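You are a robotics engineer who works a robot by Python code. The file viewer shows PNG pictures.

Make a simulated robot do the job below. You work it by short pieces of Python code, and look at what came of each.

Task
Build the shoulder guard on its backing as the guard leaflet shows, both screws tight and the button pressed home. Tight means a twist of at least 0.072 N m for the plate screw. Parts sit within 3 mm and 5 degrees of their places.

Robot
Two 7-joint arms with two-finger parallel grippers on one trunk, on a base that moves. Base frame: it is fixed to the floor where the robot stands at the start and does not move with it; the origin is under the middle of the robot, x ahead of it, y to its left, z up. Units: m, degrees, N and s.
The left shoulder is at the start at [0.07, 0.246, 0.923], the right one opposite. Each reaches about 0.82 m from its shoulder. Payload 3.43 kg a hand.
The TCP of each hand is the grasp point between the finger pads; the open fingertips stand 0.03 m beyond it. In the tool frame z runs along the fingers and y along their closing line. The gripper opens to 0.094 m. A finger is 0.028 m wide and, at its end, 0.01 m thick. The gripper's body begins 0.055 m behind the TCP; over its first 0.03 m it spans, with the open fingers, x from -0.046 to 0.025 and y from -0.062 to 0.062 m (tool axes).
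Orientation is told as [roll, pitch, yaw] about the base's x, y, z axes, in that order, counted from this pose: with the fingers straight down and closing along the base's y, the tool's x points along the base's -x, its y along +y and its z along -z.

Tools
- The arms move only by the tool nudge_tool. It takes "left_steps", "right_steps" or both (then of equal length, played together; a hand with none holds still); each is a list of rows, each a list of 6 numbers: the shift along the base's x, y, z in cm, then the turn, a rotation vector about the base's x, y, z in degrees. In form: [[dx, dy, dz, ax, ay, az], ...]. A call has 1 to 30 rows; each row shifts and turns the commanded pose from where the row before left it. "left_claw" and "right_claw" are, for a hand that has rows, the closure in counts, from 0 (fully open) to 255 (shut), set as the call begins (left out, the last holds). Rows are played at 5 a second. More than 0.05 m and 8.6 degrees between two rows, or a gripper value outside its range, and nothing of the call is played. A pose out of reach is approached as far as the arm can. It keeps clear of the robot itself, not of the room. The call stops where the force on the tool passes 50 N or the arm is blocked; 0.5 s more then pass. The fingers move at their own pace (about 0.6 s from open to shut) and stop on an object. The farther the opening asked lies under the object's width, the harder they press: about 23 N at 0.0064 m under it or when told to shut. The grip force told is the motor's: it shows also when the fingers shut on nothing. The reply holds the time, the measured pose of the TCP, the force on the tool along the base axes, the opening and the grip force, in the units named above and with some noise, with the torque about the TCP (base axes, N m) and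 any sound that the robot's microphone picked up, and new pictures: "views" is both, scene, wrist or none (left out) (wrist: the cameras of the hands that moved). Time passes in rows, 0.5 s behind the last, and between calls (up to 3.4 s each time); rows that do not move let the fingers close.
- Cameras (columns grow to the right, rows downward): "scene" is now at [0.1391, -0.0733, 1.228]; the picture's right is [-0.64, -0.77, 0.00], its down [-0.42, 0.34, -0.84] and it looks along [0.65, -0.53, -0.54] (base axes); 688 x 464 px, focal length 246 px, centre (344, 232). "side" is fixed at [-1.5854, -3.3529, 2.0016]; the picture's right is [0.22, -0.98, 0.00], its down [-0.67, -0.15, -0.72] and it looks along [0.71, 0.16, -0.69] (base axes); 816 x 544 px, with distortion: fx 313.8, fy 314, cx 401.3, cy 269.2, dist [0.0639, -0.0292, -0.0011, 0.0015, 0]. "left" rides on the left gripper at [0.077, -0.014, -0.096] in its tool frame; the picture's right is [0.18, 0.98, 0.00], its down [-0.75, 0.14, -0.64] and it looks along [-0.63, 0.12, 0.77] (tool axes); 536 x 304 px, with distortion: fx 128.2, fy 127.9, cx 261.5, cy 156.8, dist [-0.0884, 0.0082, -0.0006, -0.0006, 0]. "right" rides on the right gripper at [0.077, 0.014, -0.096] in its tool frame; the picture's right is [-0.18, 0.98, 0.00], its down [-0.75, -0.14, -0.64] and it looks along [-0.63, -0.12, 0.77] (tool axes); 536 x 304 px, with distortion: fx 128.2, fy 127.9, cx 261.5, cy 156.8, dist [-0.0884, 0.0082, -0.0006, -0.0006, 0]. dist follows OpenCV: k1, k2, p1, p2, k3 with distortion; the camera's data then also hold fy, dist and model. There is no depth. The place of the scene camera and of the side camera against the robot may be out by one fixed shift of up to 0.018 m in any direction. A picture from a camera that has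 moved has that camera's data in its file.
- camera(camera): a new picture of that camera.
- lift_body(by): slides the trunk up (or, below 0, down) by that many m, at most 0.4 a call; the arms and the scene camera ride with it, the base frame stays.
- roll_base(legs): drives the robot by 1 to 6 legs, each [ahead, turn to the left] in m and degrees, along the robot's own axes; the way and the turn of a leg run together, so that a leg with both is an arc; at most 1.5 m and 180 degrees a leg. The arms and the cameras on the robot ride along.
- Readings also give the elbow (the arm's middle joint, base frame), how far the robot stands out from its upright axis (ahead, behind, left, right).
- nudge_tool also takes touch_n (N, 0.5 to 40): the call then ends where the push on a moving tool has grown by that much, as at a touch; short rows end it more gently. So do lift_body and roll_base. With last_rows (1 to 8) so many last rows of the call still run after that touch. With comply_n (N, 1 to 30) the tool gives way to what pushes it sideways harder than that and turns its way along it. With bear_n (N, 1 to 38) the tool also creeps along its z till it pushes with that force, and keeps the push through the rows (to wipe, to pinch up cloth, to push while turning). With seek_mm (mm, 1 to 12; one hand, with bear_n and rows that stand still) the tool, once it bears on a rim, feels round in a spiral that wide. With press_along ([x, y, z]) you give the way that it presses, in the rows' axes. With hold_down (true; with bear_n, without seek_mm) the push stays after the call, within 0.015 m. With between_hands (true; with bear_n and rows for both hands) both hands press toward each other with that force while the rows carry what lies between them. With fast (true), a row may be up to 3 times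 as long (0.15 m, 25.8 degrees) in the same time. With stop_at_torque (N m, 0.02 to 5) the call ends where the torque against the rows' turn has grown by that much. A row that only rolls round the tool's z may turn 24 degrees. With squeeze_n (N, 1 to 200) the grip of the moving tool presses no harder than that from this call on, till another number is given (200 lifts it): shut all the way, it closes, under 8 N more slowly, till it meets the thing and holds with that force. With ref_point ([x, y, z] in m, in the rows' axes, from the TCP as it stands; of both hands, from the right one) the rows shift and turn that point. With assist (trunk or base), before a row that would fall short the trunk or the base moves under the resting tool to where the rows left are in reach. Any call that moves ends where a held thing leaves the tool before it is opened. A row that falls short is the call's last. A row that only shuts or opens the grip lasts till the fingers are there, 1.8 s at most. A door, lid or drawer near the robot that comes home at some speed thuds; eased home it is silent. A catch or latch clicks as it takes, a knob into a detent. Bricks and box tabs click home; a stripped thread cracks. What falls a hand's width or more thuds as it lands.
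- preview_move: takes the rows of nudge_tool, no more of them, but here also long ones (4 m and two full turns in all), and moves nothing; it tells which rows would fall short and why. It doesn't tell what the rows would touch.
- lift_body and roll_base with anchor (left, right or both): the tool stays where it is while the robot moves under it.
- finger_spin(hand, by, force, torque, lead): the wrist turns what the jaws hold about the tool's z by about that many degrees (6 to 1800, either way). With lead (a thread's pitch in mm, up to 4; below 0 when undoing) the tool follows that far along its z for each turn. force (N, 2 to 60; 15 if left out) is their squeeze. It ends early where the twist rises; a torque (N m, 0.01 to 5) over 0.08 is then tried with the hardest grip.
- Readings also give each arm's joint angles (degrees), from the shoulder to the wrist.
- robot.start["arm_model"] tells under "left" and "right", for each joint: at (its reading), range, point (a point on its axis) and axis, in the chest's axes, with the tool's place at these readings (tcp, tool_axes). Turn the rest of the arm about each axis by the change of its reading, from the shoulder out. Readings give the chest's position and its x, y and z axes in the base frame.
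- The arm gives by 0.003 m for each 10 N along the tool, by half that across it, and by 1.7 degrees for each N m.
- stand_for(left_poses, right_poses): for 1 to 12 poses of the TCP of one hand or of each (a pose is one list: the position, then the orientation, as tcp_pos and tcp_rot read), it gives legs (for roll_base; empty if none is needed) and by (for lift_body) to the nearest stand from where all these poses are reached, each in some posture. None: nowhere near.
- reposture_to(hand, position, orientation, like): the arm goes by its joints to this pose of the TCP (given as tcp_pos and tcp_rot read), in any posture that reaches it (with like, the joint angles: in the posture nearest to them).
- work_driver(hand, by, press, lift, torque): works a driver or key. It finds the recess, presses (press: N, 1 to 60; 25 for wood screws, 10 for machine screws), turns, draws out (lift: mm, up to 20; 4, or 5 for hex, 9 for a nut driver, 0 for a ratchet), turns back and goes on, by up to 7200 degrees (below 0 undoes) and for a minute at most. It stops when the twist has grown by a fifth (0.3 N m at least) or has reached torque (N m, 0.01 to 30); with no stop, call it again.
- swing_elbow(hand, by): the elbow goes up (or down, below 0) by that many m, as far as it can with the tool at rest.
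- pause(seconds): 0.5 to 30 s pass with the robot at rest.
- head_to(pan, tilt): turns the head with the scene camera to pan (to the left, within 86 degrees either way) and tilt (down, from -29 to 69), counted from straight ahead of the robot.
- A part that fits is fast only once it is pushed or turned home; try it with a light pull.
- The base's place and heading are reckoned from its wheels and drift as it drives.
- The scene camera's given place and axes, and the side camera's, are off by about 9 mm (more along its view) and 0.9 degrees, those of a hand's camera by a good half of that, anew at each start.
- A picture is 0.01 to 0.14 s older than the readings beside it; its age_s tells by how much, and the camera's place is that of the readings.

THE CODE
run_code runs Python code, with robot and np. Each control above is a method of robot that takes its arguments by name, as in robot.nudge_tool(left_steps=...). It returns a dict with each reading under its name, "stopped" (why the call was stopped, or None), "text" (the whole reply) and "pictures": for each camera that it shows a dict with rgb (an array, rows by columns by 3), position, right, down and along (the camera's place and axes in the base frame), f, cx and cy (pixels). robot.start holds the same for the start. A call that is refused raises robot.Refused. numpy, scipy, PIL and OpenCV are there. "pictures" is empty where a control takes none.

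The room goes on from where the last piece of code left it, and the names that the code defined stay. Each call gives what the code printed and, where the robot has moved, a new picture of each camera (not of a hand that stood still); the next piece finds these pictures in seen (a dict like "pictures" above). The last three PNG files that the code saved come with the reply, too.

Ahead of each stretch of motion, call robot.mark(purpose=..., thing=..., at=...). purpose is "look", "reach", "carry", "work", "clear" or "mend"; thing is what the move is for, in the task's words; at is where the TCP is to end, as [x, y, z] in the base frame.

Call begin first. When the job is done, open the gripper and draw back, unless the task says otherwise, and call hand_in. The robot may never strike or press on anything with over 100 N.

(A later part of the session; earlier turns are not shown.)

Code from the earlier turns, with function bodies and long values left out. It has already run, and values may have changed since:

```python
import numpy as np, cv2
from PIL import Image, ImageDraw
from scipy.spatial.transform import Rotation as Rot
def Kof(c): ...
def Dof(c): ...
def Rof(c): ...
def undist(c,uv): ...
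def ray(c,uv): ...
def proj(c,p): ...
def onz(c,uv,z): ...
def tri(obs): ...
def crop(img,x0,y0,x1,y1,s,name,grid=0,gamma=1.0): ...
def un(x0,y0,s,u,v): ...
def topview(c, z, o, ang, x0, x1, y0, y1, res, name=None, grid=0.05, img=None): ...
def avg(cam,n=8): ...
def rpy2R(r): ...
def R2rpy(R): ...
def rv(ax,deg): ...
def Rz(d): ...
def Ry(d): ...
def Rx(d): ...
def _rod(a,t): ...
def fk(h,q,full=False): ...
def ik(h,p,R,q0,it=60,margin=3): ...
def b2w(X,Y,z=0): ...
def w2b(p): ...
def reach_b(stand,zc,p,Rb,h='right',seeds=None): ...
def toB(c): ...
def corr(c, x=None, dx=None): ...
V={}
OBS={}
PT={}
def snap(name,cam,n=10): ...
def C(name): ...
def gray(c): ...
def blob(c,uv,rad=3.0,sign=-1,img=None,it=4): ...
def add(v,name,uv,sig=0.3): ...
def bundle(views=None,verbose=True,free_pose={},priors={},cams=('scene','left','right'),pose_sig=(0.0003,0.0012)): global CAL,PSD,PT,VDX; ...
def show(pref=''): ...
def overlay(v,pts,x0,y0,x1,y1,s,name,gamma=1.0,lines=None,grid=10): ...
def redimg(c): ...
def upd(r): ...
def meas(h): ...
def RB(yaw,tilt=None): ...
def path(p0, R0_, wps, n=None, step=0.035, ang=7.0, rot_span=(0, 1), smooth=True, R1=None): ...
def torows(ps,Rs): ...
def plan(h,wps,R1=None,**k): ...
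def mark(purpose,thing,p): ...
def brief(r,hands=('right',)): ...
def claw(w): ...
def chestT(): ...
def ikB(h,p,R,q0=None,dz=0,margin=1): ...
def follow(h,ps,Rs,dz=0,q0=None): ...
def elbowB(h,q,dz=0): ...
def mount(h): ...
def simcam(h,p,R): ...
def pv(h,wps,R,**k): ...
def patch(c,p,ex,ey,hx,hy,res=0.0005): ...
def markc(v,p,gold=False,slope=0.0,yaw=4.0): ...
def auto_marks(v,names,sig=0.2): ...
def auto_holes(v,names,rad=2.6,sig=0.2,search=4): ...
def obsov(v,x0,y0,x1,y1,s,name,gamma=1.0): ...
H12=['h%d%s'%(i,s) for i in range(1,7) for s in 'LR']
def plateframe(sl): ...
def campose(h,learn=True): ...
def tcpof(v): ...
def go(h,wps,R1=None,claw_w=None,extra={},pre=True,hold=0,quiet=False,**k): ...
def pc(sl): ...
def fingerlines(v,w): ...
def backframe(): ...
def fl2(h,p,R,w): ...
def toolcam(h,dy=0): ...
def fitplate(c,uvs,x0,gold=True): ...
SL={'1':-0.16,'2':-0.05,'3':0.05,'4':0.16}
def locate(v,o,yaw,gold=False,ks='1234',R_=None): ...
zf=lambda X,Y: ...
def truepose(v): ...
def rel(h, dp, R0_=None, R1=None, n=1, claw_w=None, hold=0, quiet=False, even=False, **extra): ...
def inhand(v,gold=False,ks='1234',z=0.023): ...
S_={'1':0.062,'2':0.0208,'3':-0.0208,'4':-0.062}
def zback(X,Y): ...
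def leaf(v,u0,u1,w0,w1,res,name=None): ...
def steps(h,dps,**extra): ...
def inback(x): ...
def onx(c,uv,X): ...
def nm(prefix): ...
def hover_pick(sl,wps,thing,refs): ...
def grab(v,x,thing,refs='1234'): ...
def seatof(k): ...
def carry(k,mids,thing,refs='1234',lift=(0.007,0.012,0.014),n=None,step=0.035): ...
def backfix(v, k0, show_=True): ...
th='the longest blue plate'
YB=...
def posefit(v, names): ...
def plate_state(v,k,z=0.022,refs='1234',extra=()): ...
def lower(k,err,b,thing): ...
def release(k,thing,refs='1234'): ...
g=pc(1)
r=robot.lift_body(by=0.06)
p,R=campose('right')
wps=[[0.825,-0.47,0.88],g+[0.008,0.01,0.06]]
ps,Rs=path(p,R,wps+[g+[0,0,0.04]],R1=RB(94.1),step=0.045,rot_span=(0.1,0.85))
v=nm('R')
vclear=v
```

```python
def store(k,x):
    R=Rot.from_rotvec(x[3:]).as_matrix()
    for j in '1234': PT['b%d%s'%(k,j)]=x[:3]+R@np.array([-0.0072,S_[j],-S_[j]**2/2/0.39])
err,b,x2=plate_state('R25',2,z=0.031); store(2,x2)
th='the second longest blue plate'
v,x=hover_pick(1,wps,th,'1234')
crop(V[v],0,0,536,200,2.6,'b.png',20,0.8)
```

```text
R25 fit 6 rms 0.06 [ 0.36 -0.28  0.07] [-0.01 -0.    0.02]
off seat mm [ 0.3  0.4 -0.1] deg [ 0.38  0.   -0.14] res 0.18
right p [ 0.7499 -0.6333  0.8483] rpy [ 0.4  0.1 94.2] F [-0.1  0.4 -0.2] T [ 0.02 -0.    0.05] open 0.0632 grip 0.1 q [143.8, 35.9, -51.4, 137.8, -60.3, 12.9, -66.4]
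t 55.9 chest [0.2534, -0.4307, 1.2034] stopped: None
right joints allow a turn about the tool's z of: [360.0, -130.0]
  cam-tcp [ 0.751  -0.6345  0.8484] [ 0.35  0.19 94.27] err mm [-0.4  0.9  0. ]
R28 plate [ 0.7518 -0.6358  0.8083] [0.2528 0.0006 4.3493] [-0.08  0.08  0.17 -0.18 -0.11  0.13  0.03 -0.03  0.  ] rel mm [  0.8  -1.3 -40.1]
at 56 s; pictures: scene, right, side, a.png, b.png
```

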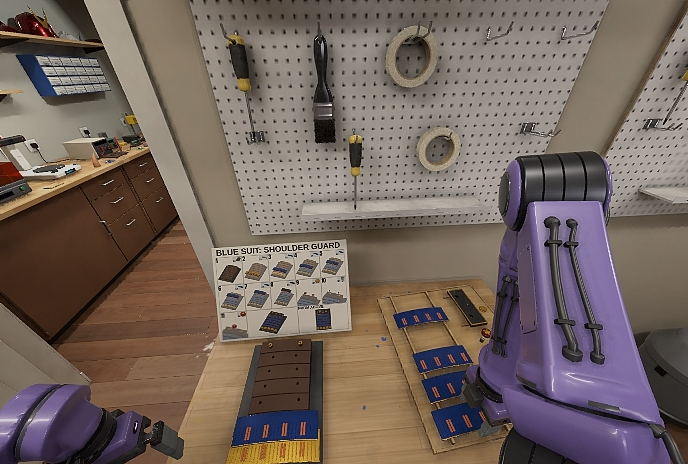

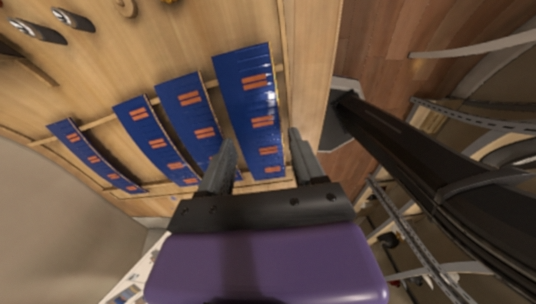

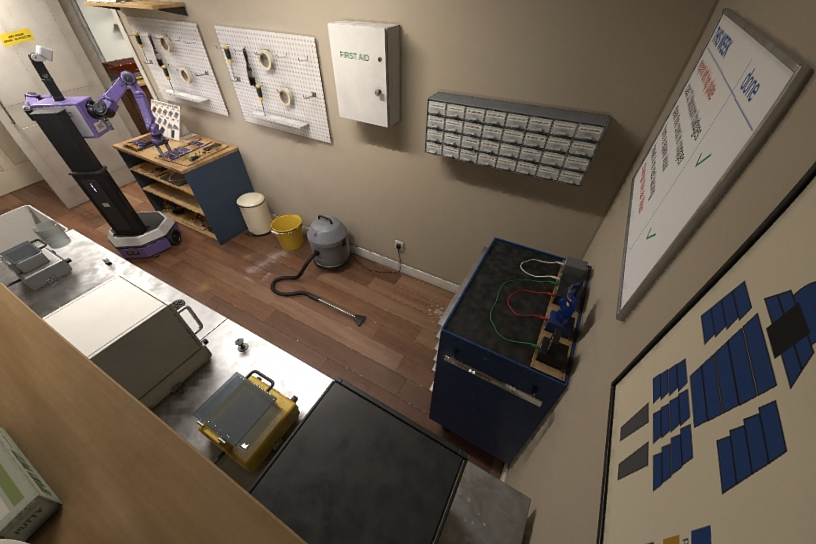

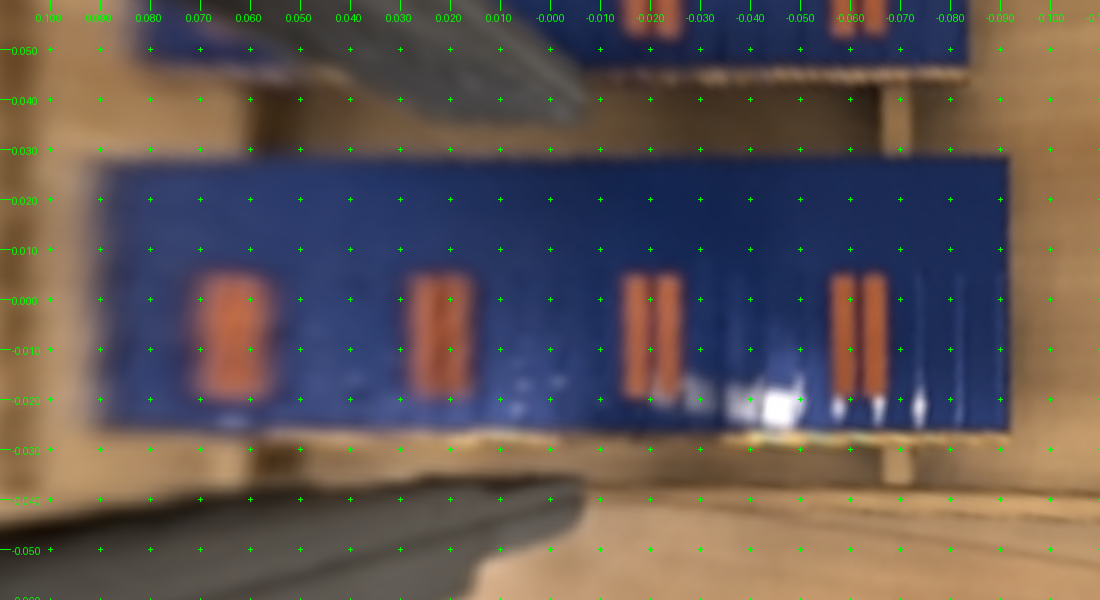

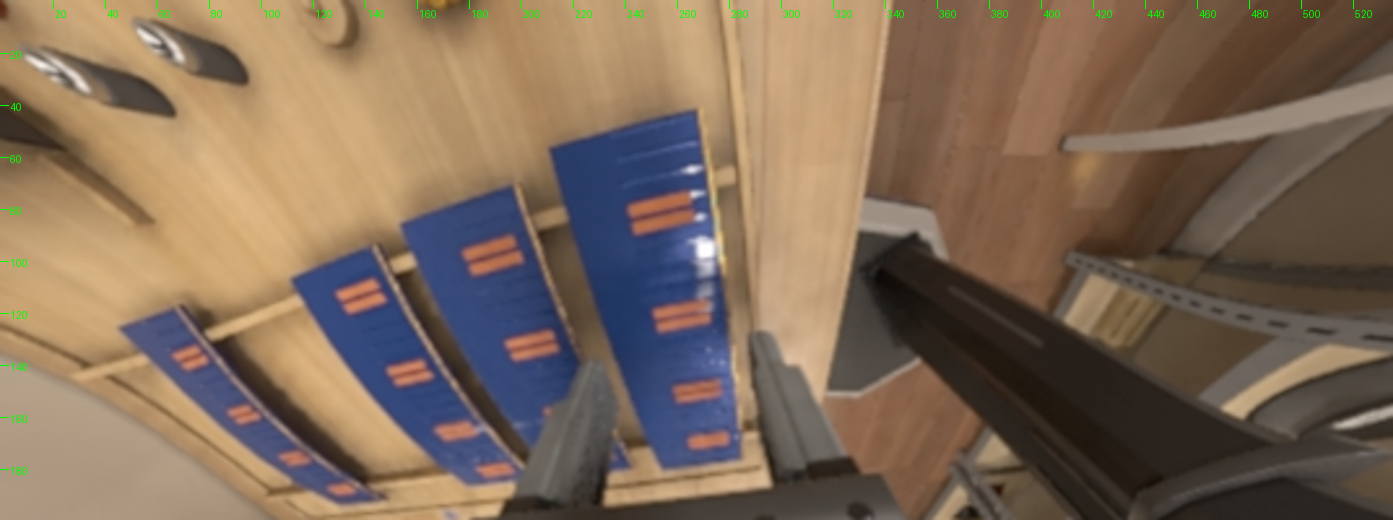

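```python
vs1=v
def add_prev(v,k):
    ex=[]
    for kk in (k-1,k-2):
        for j in ('4','3'):
            n='b%d%s'%(kk,j)
            if n in PT and (kk==k-2 or j=='4'):
                uv=markc(corr(V[v]),PT[n],False,SL[j],YB)
                if uv is not None and np.abs(uv-proj(corr(V[v]),PT[n])).max()<1.3: add(v,n,uv,0.25); ex.append(n)
    return ex
if grab(v,x,th):
    v=carry(3,[[0.828,-0.47,0.88],[0.822,-0.29,0.886]],th)
    o,Ro=inhand(v)
    err,b,x=plate_state(v,3,extra=add_prev(v,3))
    obsov(v,60,0,400,220,3.8,'b.png',0.6)
```

```text
right p [ 0.7509 -0.6359  0.8305] rpy [-0.2 -0.1 94.7] F [ 0.2 -0.2 -0.2] T [ 0.03 -0.   -0.03] open 0.0632 grip 0.0 q [137.4, 37.5, -48.2, 135.5, -58.5, 17.5, -69.5]
t 57.2 chest [0.253, -0.4306, 1.2034] stopped: None
right joints allow a turn about the tool's z of: [360.0, -130.0]
  cam-tcp [ 0.7511 -0.6361  0.8311] [-0.11 -0.2  94.81]
right p [ 0.751  -0.6359  0.8304] rpy [-0.3 -0.1 94.7] F [-0.5 -0.5  0.4] T [ 0.02 -0.02 -0.03] open 0.0558 grip 23.3 q [137.4, 37.5, -48.2, 135.5, -58.5, 17.5, -69.5]
t 57.7 chest [0.2529, -0.4305, 1.2034] stopped: None
right joints allow a turn about the tool's z of: [360.0, -130.0]
  cam-tcp [ 0.7512 -0.6362  0.831 ] [-0.15 -0.22 94.79]
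in hand mm [-0.19  0.5  21.69] rot [-0.03  0.14 -0.42] res [-0.05  0.08  0.1  -0.16 -0.07  0.11  0.01 -0.03  0.  ]
right p [ 0.8092 -0.1717  0.8735] rpy [ 0.1  0.  88.6] F [ 0.6  0.2 -0.7] T [-0.01  0.02 -0.04] open 0.0558 grip 22.9 q [126.3, -7.8, 17.4, 100.9, -12.7, -31.6, -11.5]
t 62.5 chest [0.253, -0.4305, 1.2034] stopped: None
right joints allow a turn about the tool's z of: [60.0, -210.0]
in hand mm [-0.24  0.61 21.82] rot [ 0.05 -0.11 -0.29] res [-0.    0.06 -0.05 -0.11  0.09  0.07 -0.04 -0.01  0.  ]
R30 fit 4 rms 0.06 [-0.07  0.27  0.42] [ 0.01 -0.01  0.05]
off seat mm [-0.3  1.9 29.6] deg [ 0.05  0.   -0.24] res 0.11
at 63 s; pictures: scene, right, side, b.png
```

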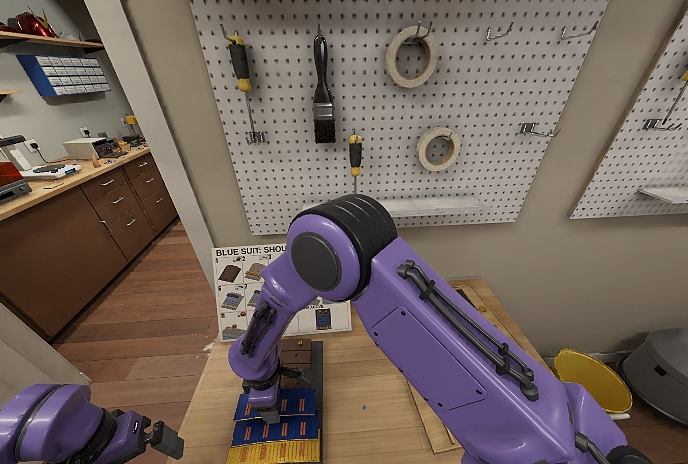

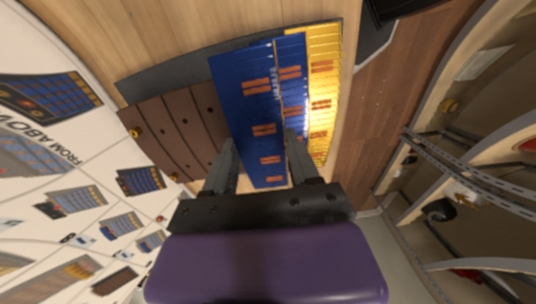

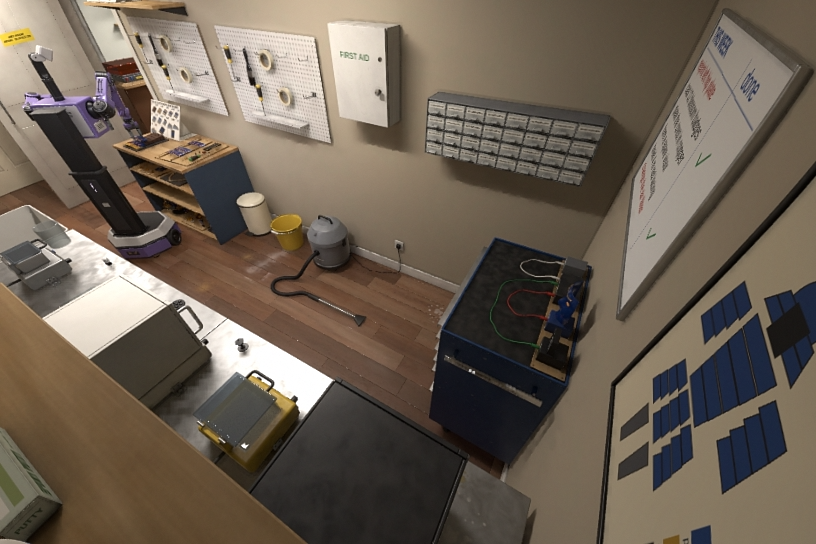

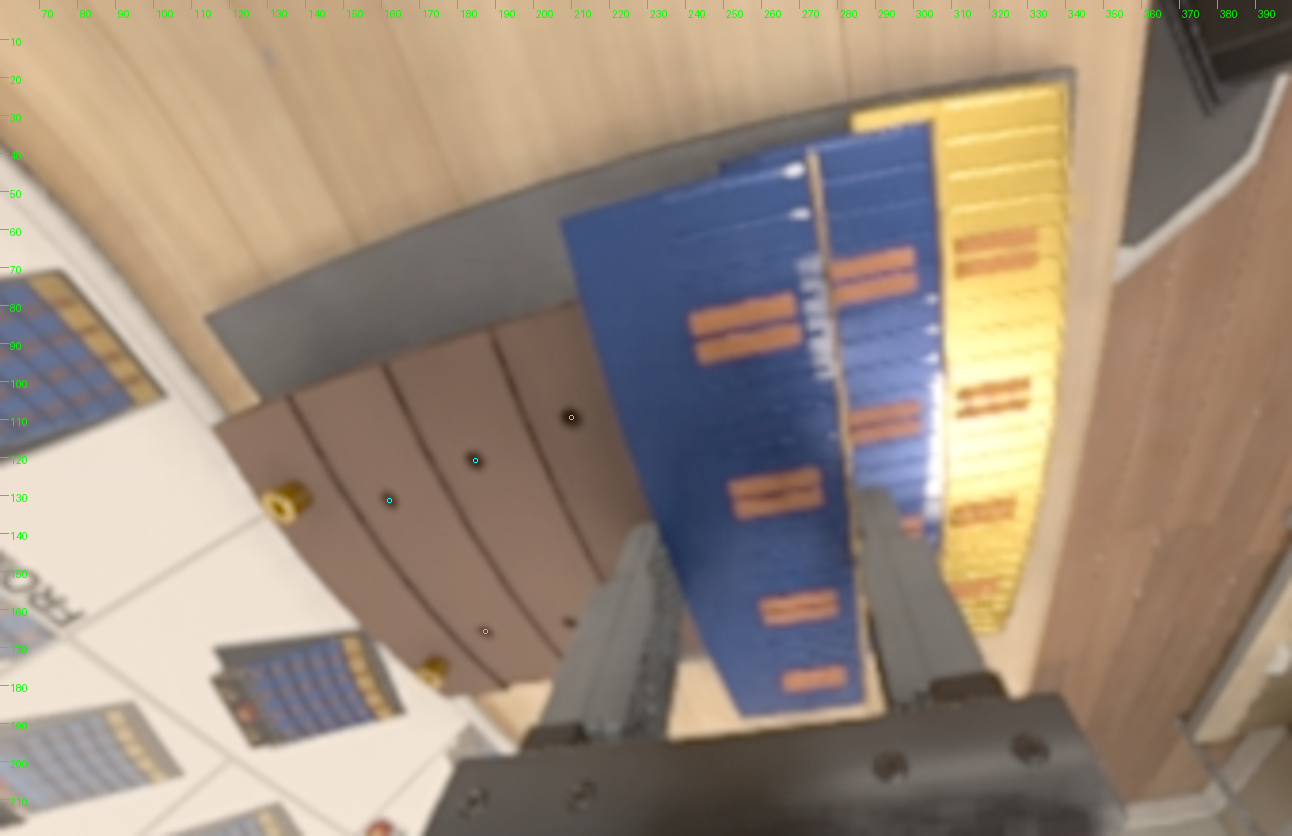

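```python
def lower(k,err,b,thing):
    d=Rz(YB)@np.r_[-err[:2],0]; rot=Rz(YB)@np.array([-b[0] if abs(b[0])>0.5 else 0,0,-b[2]*0.8]); h=err[2]-0.0088
    mark('carry',thing,seatof(k)+[0,0,0.031])
    n=4; dz=(h-0.002)/n
    return steps('right',[np.r_[d[:2]/n,-dz,rot/n]]*n+[[0,0,-0.001]]*6,touch_n=2.0)
def settle(k,err,b,thing,refs='1234'):
    r=lower(k,err,b,thing)
    v=nm('R'); snap(v,'right'); err,b,x=plate_state(v,k,refs=refs,extra=add_prev(v,k))
    if r['stopped'] and abs(err[0])<0.0006 and abs(err[1])<0.0008 and abs(b[2])<0.45 and err[2]<0.0102:
        v,err,b=release(k,thing,refs)
        if abs(err[2])<0.001: store(k,plate_state(v,k,z=0.031,refs=refs)[2])
    return v,err,b
v,err,b=settle(3,err,b,th)
```

```text
right p [ 0.81   -0.1741  0.8536] rpy [ 0.1  0.  88.6] F [-0.1 -0.1  0. ] T [-0.02 -0.01 -0.02] open 0.0558 grip 23.2 q [123.1, -8.6, 16.2, 99.4, -13.6, -29.3, -12.0]
t 64.6 chest [0.2528, -0.4305, 1.2034] stopped: stopped in row 8 (right hand): the force on the tool changed by as much as was asked; the commanded pose now lies on the row's line, as far along as the tool got
right joints allow a turn about the tool's z of: [70.0, -200.0]
stopped in row 8 (right hand): the force on the tool changed by as much as was asked; the commanded pose now lies on the row's line, as far along as the tool got
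  cam-tcp [ 0.8085 -0.1731  0.8526] [ 0.07  0.15 88.47]
R31 fit 5 rms 0.26 [0.27 0.   1.7 ] [-0.01  0.01  0.01]
off seat mm [-0.2 -0.6 10.4] deg [-0.12 -0.   -0.45] res 0.13
at 65 s; pictures: scene, right, side
```

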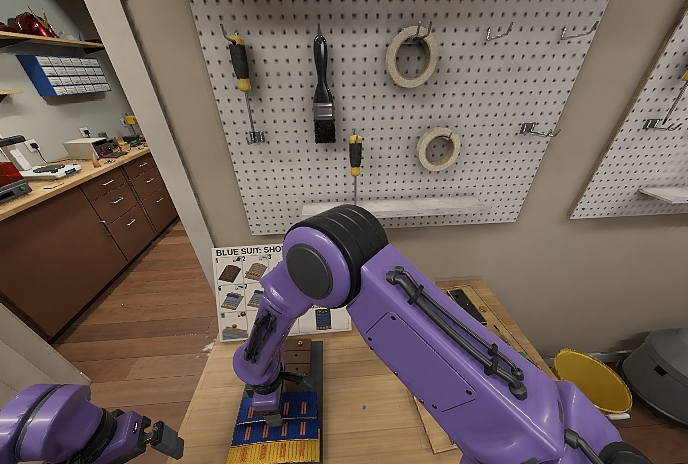

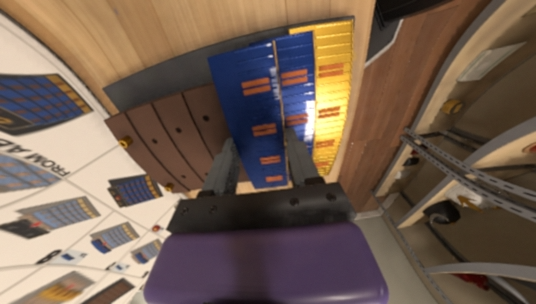

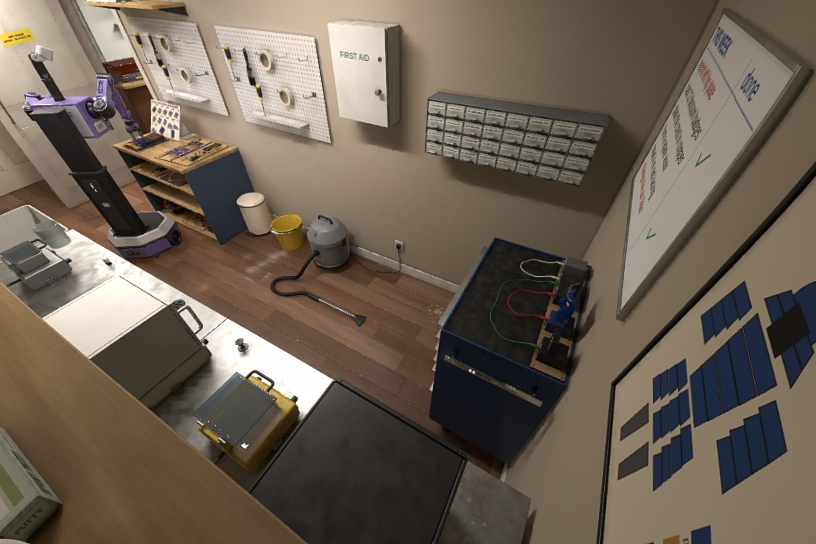

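```python
print([(n,np.round(proj(C(v),PT[n])-uv,2)) for (w,n),(uv,s) in OBS.items() if w==v])
obsov(v,60,0,400,220,3.8,'b.png',0.6)
for n in ('b24','b23'): OBS.pop((v,n),None)
err,b,x=plate_state(v,3)
```

```text
[('b24', array([ 0.7 , -0.05])), ('h4R', array([-0.29,  0.03])), ('h5R', array([-0.13,  0.1 ])), ('h6L', array([-0.01, -0.15])), ('h6R', array([0.22, 0.04]))]
R31 fit 4 rms 0.07 [0.96 0.23 0.69] [ 0.01 -0.05  0.04]
off seat mm [ 0.5 -0.3  9.5] deg [-0.09 -0.   -0.43] res 0.13
at 65 s; pictures: b.png
```

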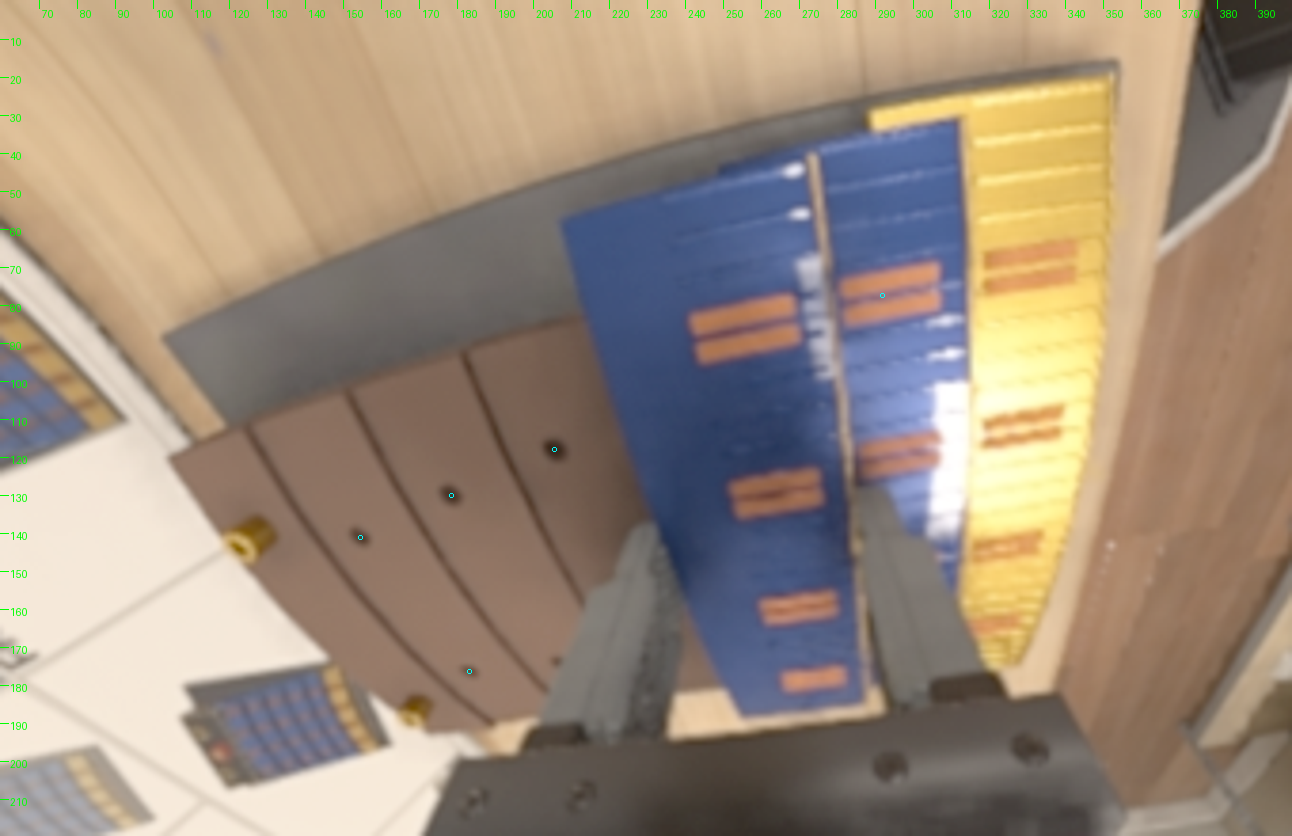

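```python
def add_prev(v,k):
    ex=[]
    for kk in (k-2,k-3):
        for j in ('4','3','2'):
            n='b%d%s'%(kk,j)
            if n in PT:
                u=proj(corr(V[v]),PT[n])
                if u[1]>125 and u[0]<300+(u[1]-125)*0.55+14: continue
                uv=markc(corr(V[v]),PT[n],False,SL[j],YB)
                if uv is not None and np.abs(uv-u).max()<1.6: add(v,n,uv,0.25); ex.append(n)
    return ex
r=steps('right',[[-0.0003,0.0002,0,0,0,0.33]])
v=nm('R'); snap(v,'right'); err,b,x=plate_state(v,3)
if abs(err[0])<0.0007 and abs(err[1])<0.0008 and abs(b[2])<0.45:
    v,err,b=release(3,th)
    if abs(err[2])<0.001: store(3,plate_state(v,3,z=0.031)[2])
```

```text
right p [ 0.8083 -0.174   0.8529] rpy [-0.1  0.1 88.9] F [-0.5 -1.7 -0.1] T [-0.02  0.    0.03] open 0.0558 grip 22.8 q [123.2, -8.8, 16.2, 99.5, -13.9, -29.2, -12.2]
t 65.2 chest [0.253, -0.4305, 1.2034] stopped: None
right joints allow a turn about the tool's z of: [70.0, -200.0]
  cam-tcp [ 0.8081 -0.1732  0.8534] [-0.05  0.09 88.85]
R32 fit 4 rms 0.11 [ 0.94  0.46 -0.19] [-0.01 -0.01  0.06]
off seat mm [ 0.  -0.2  9.3] deg [-0.05 -0.   -0.  ] res 0.14
right p [ 0.8081 -0.1738  0.8529] rpy [-0.1  0.2 89. ] F [ 1.1 -0.4  1.4] T [ 0.01 -0.01 -0.01] open 0.0608 grip 0.1 q [123.2, -8.8, 16.2, 99.5, -13.8, -29.2, -12.2]
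t 66.0 chest [0.2529, -0.4304, 1.2034] stopped: None
right joints allow a turn about the tool's z of: [70.0, -200.0]
  cam-tcp [ 0.8078 -0.173   0.8534] [-0.05  0.13 88.89]
R33 fit 4 rms 0.10 [ 0.84  0.52 -0.13] [-0.   -0.01  0.05]
off seat mm [0.2 0.3 0.2] deg [ 0.23 -0.   -0.18] res 0.16
R33 fit 4 rms 0.10 [ 0.84  0.52 -0.13] [-0.   -0.01  0.05]
off seat mm [0.2 0.3 0.2] deg [ 0.23 -0.   -0.18] res 0.16
at 66 s; pictures: scene, right, side, a.png, b.png
```

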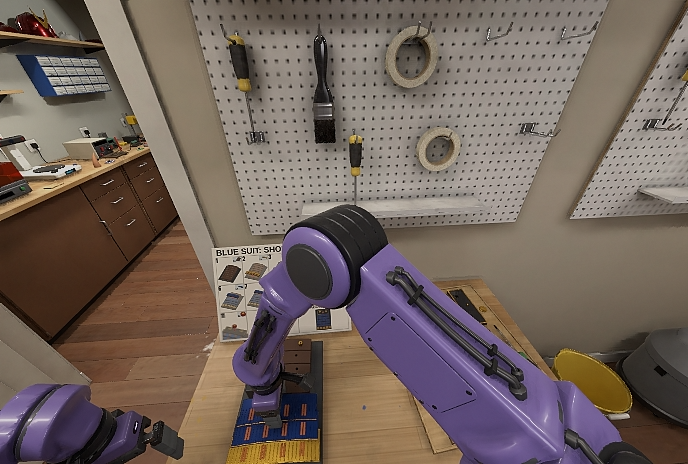

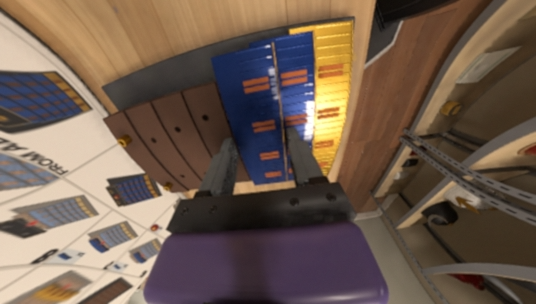

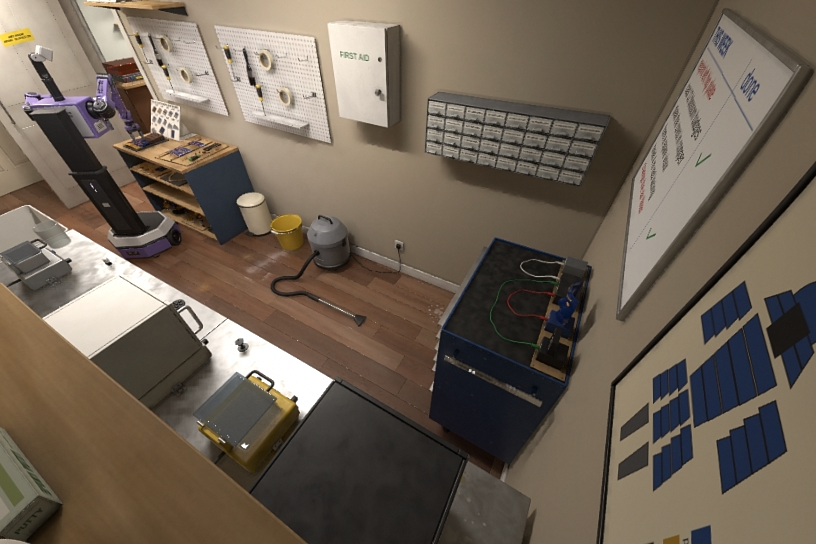

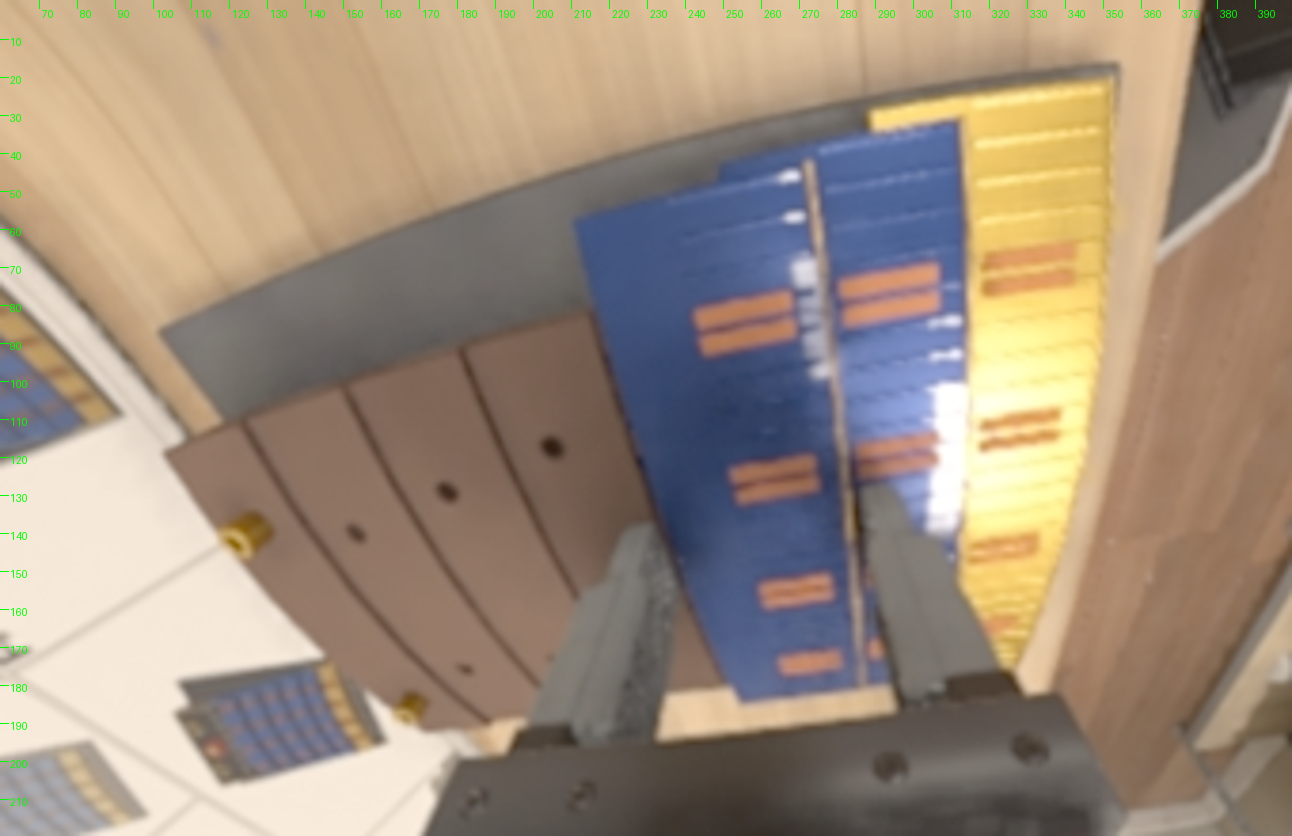

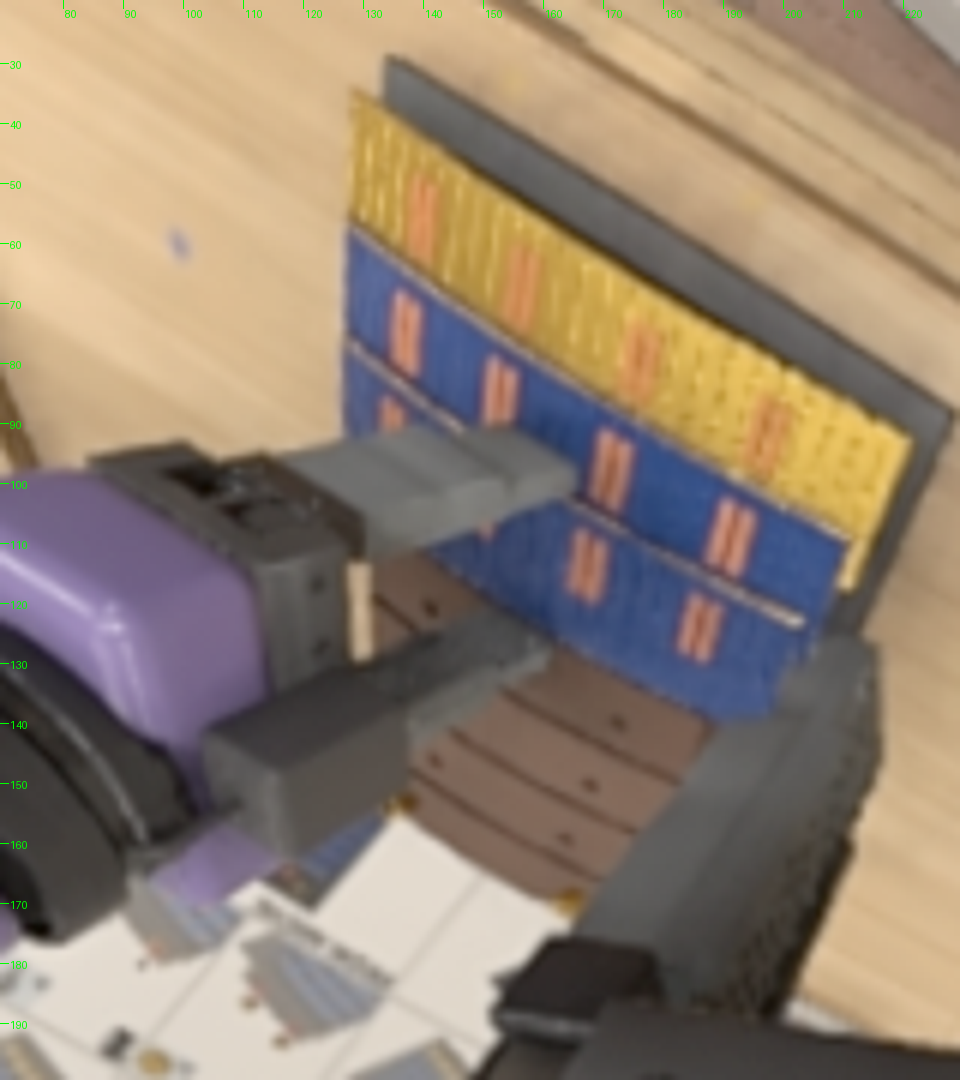

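```python
p,R=campose('right'); g=pc(5); th='the third longest blue plate'
v,x=hover_pick(5,[p+[0,0,0.032],g+[-0.015,0.03,0.066]],th,'1234')
vs5=v
p,R=tcpof(v)
if np.abs((x[:3]-p)[:2]).max()<0.004 and abs(x[2]-0.8083)<0.002 and grab(v,x,th):
    v=carry(4,[[0.97,-0.52,0.882],[0.875,-0.29,0.89]],th)
    o,Ro=inhand(v)
    err,b,x=plate_state(v,4,extra=add_prev(v,4))
    obsov(v,60,0,400,220,3.8,'b.png',0.6)
```

```text
right p [ 1.0405 -0.6146  0.8498] rpy [ 0.1  0.  94.2] F [-0.2 -0.2  0.5] T [0.06 0.02 0.  ] open 0.0628 grip 0.1 q [130.2, 57.9, -8.9, 78.5, -27.4, -48.0, -70.3]
t 69.5 chest [0.2531, -0.4307, 1.2034] stopped: None
right joints allow a turn about the tool's z of: [290.0, -120.0]
  cam-tcp [ 1.042  -0.6145  0.8497] [ 0.2   0.03 94.17] err mm [ 2.8 -1.7  1.7]
R35 plate [ 1.0405 -0.6126  0.8087] [ 0.2628 -0.0005  4.2761] [ 0.03  0.07 -0.06 -0.15  0.03  0.11 -0.   -0.03 -0.  ] rel mm [ -1.5   1.9 -41. ]
right p [ 1.0401 -0.6116  0.8304] rpy [-0.2 -0.1 94.6] F [-0.2  0.1  0. ] T [0.01 0.03 0.02] open 0.0628 grip 0.1 q [125.4, 58.3, -5.9, 77.4, -27.9, -45.3, -71.4]
t 71.0 chest [0.2531, -0.4306, 1.2034] stopped: None
right joints allow a turn about the tool's z of: [290.0, -120.0]
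  cam-tcp [ 1.0391 -0.6122  0.8296] [-0.23 -0.11 94.56]
right p [ 1.04   -0.6115  0.8307] rpy [-0.2 -0.1 94.6] F [-0.5  0.2  0.9] T [-0.02 -0.05  0.  ] open 0.0561 grip 23.2 q [125.4, 58.2, -5.9, 77.4, -27.9, -45.3, -71.4]
t 71.6 chest [0.2528, -0.4305, 1.2034] stopped: None
right joints allow a turn about the tool's z of: [290.0, -120.0]
  cam-tcp [ 1.039  -0.6122  0.8299] [-0.26 -0.09 94.56]
in hand mm [ 0.97  0.68 22.23] rot [ 0.17  0.25 -0.22] res [-0.08  0.1   0.09 -0.2   0.01  0.13 -0.03 -0.03  0.  ]
right p [ 0.8443 -0.1724  0.8775] rpy [ 0.2 -0.1 88.6] F [ 0.7 -0.2 -0.7] T [-0.02  0.02 -0.01] open 0.0561 grip 22.4 q [124.0, -3.7, 16.3, 95.8, -13.0, -36.0, -14.1]
t 76.4 chest [0.253, -0.4304, 1.2041] stopped: None
right joints allow a turn about the tool's z of: [90.0, -200.0]
in hand mm [ 0.96  0.63 22.3 ] rot [ 0.23 -0.26 -0.25] res [ 0.02  0.09 -0.09 -0.17  0.1   0.11 -0.04 -0.03  0.  ]
R37 fit 3 rms 0.18 [-0.14  0.59  1.8 ] [0.03 0.01 0.03]
off seat mm [-1.8 -0.6 31.3] deg [ 0.24  0.   -0.17] res 0.17
at 76 s; pictures: scene, right, side, a.png, b.png
```

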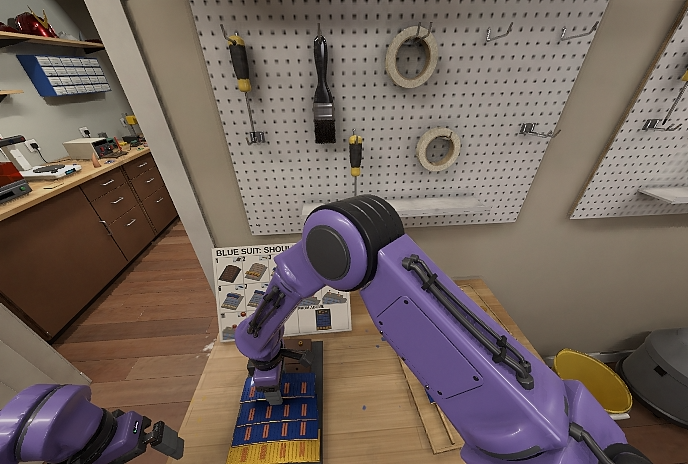

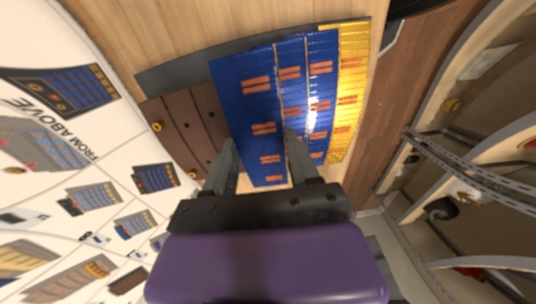

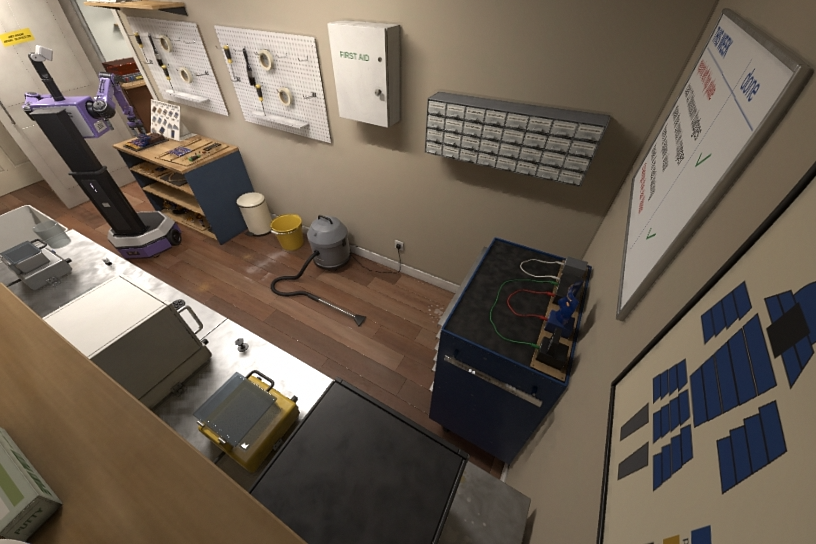

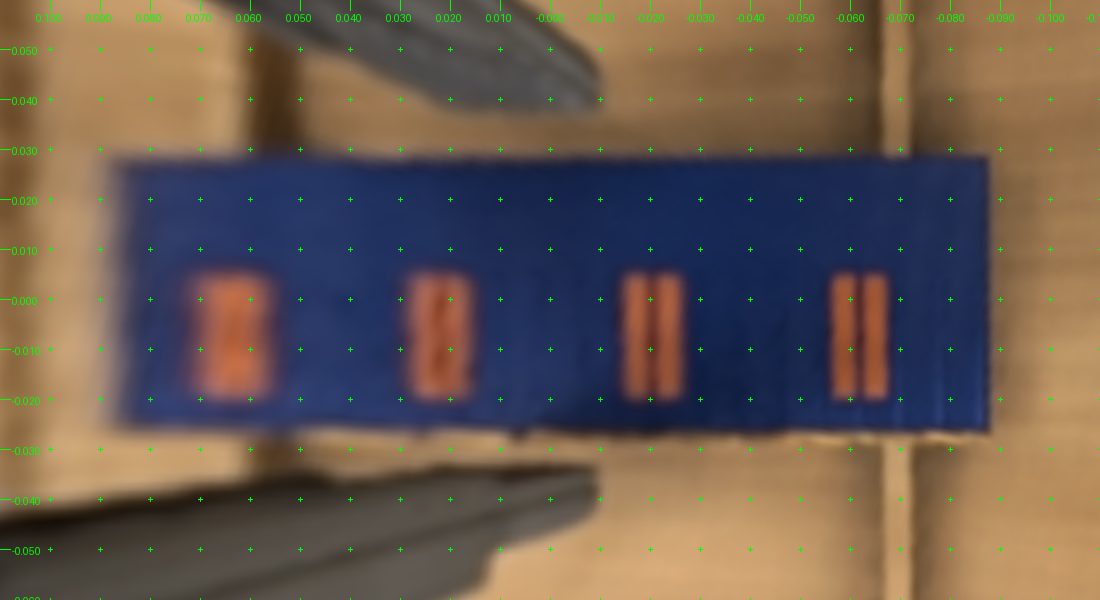

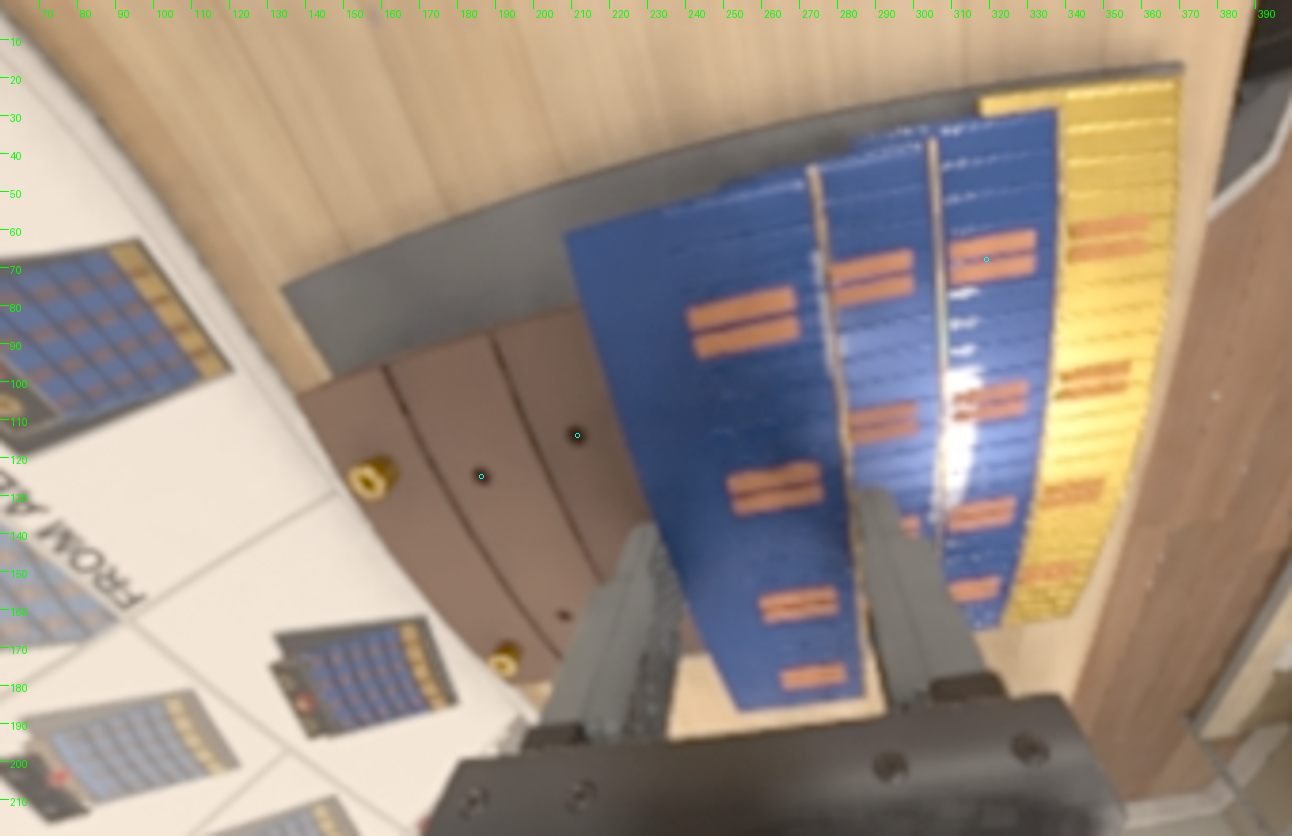

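```python
src=open('lib7.py').read().replace("else: f=im[...,0]-im[...,2]","else: f=np.clip(im[...,0]-im[...,1],0,None)")
exec(src)
vcur=v
for k,w in ((2,'R25'),(3,'R33')): store(k,plate_state(w,k,z=0.031)[2])
PT['pR']=tri([(C('S1'),un(160,255,6,758,93)),(C('R30'),un(60,0,3.8,280,506)),(C('R11'),un(0,0,4,401,576))])[0]
PT['pL']=tri([(C('S1'),un(160,255,6,528,104)),(C('R30'),un(60,0,3.8,429,675)),(C('R37'),un(60,0,3.8,501,662))])[0]
print(PT['pR'],PT['pL'])
def ringc(v,p,r=0.0045,ret=False):
    c=C(v) if isinstance(v,str) else v; p=np.array(p,float)
    im,A,B,ok=patch(c,p,np.array([1.,0,0]),np.array([0,1.,0]),0.009,0.009,0.0002)
    f=im[...,0]*0.5+im[...,1]*0.5-im[...,2]
    rr=np.hypot(A,B)[15:-15,15:-15]; T=((rr>0.0019)&(rr<r)).astype(np.float32); T=cv2.GaussianBlur(T,(0,0),4)
    res=cv2.matchTemplate(f.astype(np.float32),T,cv2.TM_CCOEFF_NORMED); j,i=np.unravel_index(res.argmax(),res.shape)
    q=p+np.array([(j-15)*0.0002,(i-15)*0.0002,0])
    return (proj(c,q),im,res.max()) if ret else proj(c,q)
tiles=[]
for w in ('S1','R23','R24','R26','R30','R31','R33','R37'):
    row=[]
    for n in ('pR','pL'):
        im,A,B,ok=patch(C(w),PT[n],np.array([1.,0,0]),np.array([0,1.,0]),0.012,0.012,0.00015)
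        im=np.clip(im[::-1,::-1],0,255).astype(np.uint8).copy(); cv2.circle(im,(80,80),30,(0,255,0)); cv2.circle(im,(80,80),1,(0,255,0)); row.append(im)
    tiles.append(np.vstack(row))
Image.fromarray(np.hstack(tiles)).save('a.png')
```

```text
R25 fit 6 rms 0.06 [ 0.36 -0.28  0.07] [-0.01 -0.    0.02]
off seat mm [0.4 0.3 0.2] deg [ 0.21  0.   -0.16] res 0.16
R33 fit 4 rms 0.10 [ 0.84  0.52 -0.13] [-0.   -0.01  0.05]
off seat mm [0.2 0.2 0.4] deg [ 0.14 -0.   -0.29] res 0.17
[ 0.965  -0.2185  0.8366] [ 0.9697 -0.1304  0.8347]
Traceback (most recent call last):
  File "code50", line 21, in <module>
    im,A,B,ok=patch(C(w),PT[n],np.array([1.,0,0]),np.array([0,1.,0]),0.012,0.012,0.00015)
                    ~^^^
KeyError: 'R26'
at 76 s; pictures: none, as the robot has not moved
```

```python
print(vclear,[k for k in V])
PV=['S1','R23','R24',vclear,'R30','R31','R33','R37']
for n in ('b24','b23','b22'): OBS.pop((vcur,n),None)
auto_holes(vcur,['h6L'],rad=2.6,sig=0.2,search=1)
posefit(vcur,['h5R','h6R','h6L']+add_prev(vcur,4))
g_=backfix(vclear,2); posefit(vclear,g_)
def posttiles(PV,name):
    tiles=[]
    for w in PV:
        row=[]
        for n in ('pR','pL'):
            im,A,B,ok=patch(C(w),PT[n],np.array([1.,0,0]),np.array([0,1.,0]),0.012,0.012,0.00015)
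            im=np.clip(im[::-1,::-1],0,255).astype(np.uint8).copy(); cv2.circle(im,(80,80),30,(0,255,0)); cv2.circle(im,(80,80),1,(0,255,0)); row.append(im)
        tiles.append(np.vstack(row))
    Image.fromarray(np.hstack(tiles)).save(name)
posttiles(PV,'a.png')
```

```text
R27 ['S1', 'L1', 'R1', 'S2', 'L2', 'R2', 'S3', 'L3', 'R3', 'R4', 'S4', 'R5', 'R6', 'R7', 'L7', 'S7', 'R8', 'R9', 'R10', 'S10', 'L10', 'R11', 'L11', 'S11', 'R12', 'L12', 'R13', 'L13', 'R21', 'R22', 'R23', 'R24', 'R25', 'L26', 'R27', 'R28', 'R29', 'R30', 'R31', 'R32', 'R33', 'L34', 'R35', 'R36', 'R37']
R37 fit 5 rms 0.08 [0.59 0.95 0.42] [ 0.03 -0.03  0.05]
R27 fit 6 rms 0.06 [-0.36  0.98 -0.65] [0.02 0.05 0.05]
at 76 s; pictures: a.png
```

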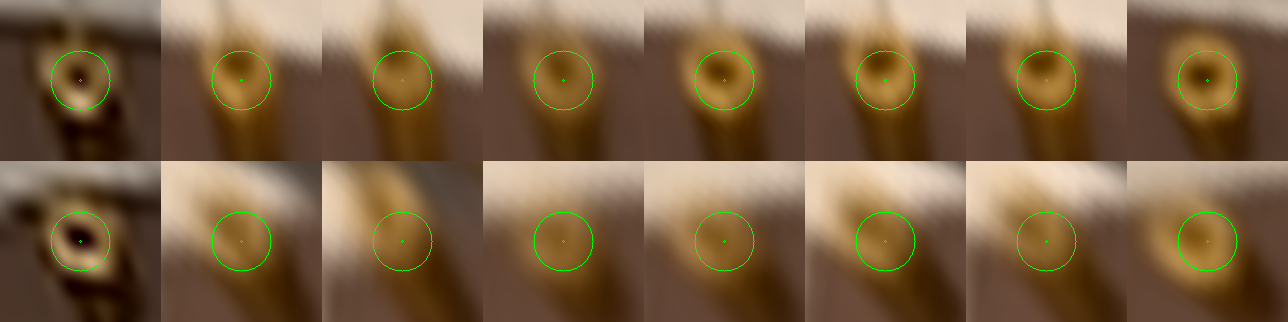

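```python
def backfix(v,k0,show_=True):
    c=corr(V[v]); g=[]
    for n in [n for n in H12 if int(n[1])>k0]:
        u=proj(c,PT[n])
        if u[0]>=8 and u[1]<196 and not (u[0]>222-(u[1]-135)*0.30-4 and u[1]>130): g.append(n)
    auto_holes(v,g,rad=3.2,sig=0.15,search=1)
    return g
err,b,x=plate_state(vcur,4,extra=add_prev(vcur,4))
v,err,b=settle(4,err,b,th)
obsov(v,60,0,400,220,3.8,'c.png',0.6)
```

```text
R37 fit 5 rms 0.07 [0.58 0.96 0.4 ] [ 0.03 -0.03  0.05]
off seat mm [-1.  -0.2 30. ] deg [ 0.2   0.01 -0.38] res 0.24
right p [ 0.8467 -0.1723  0.8575] rpy [ 0.1 -0.1 88.6] F [-0.7 -1.1 -0.1] T [ 0.01 -0.05 -0.04] open 0.0561 grip 22.5 q [120.5, -4.4, 15.4, 93.5, -13.7, -34.3, -14.6]
t 78.5 chest [0.2528, -0.4304, 1.2041] stopped: stopped in row 8 (right hand): the force on the tool changed by as much as was asked; the commanded pose now lies on the row's line, as far along as the tool got
right joints allow a turn about the tool's z of: [100.0, -200.0]
stopped in row 8 (right hand): the force on the tool changed by as much as was asked; the commanded pose now lies on the row's line, as far along as the tool got
  cam-tcp [ 0.8469 -0.1725  0.8557] [ 0.26 -0.06 88.66]
R38 fit 6 rms 0.12 [-0.05  0.6   0.55] [ 0.02 -0.02  0.09]
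off seat mm [1.6 0.4 8.9] deg [ 0.27  0.01 -0.28] res 0.19
at 79 s; pictures: scene, right, side, c.png
```

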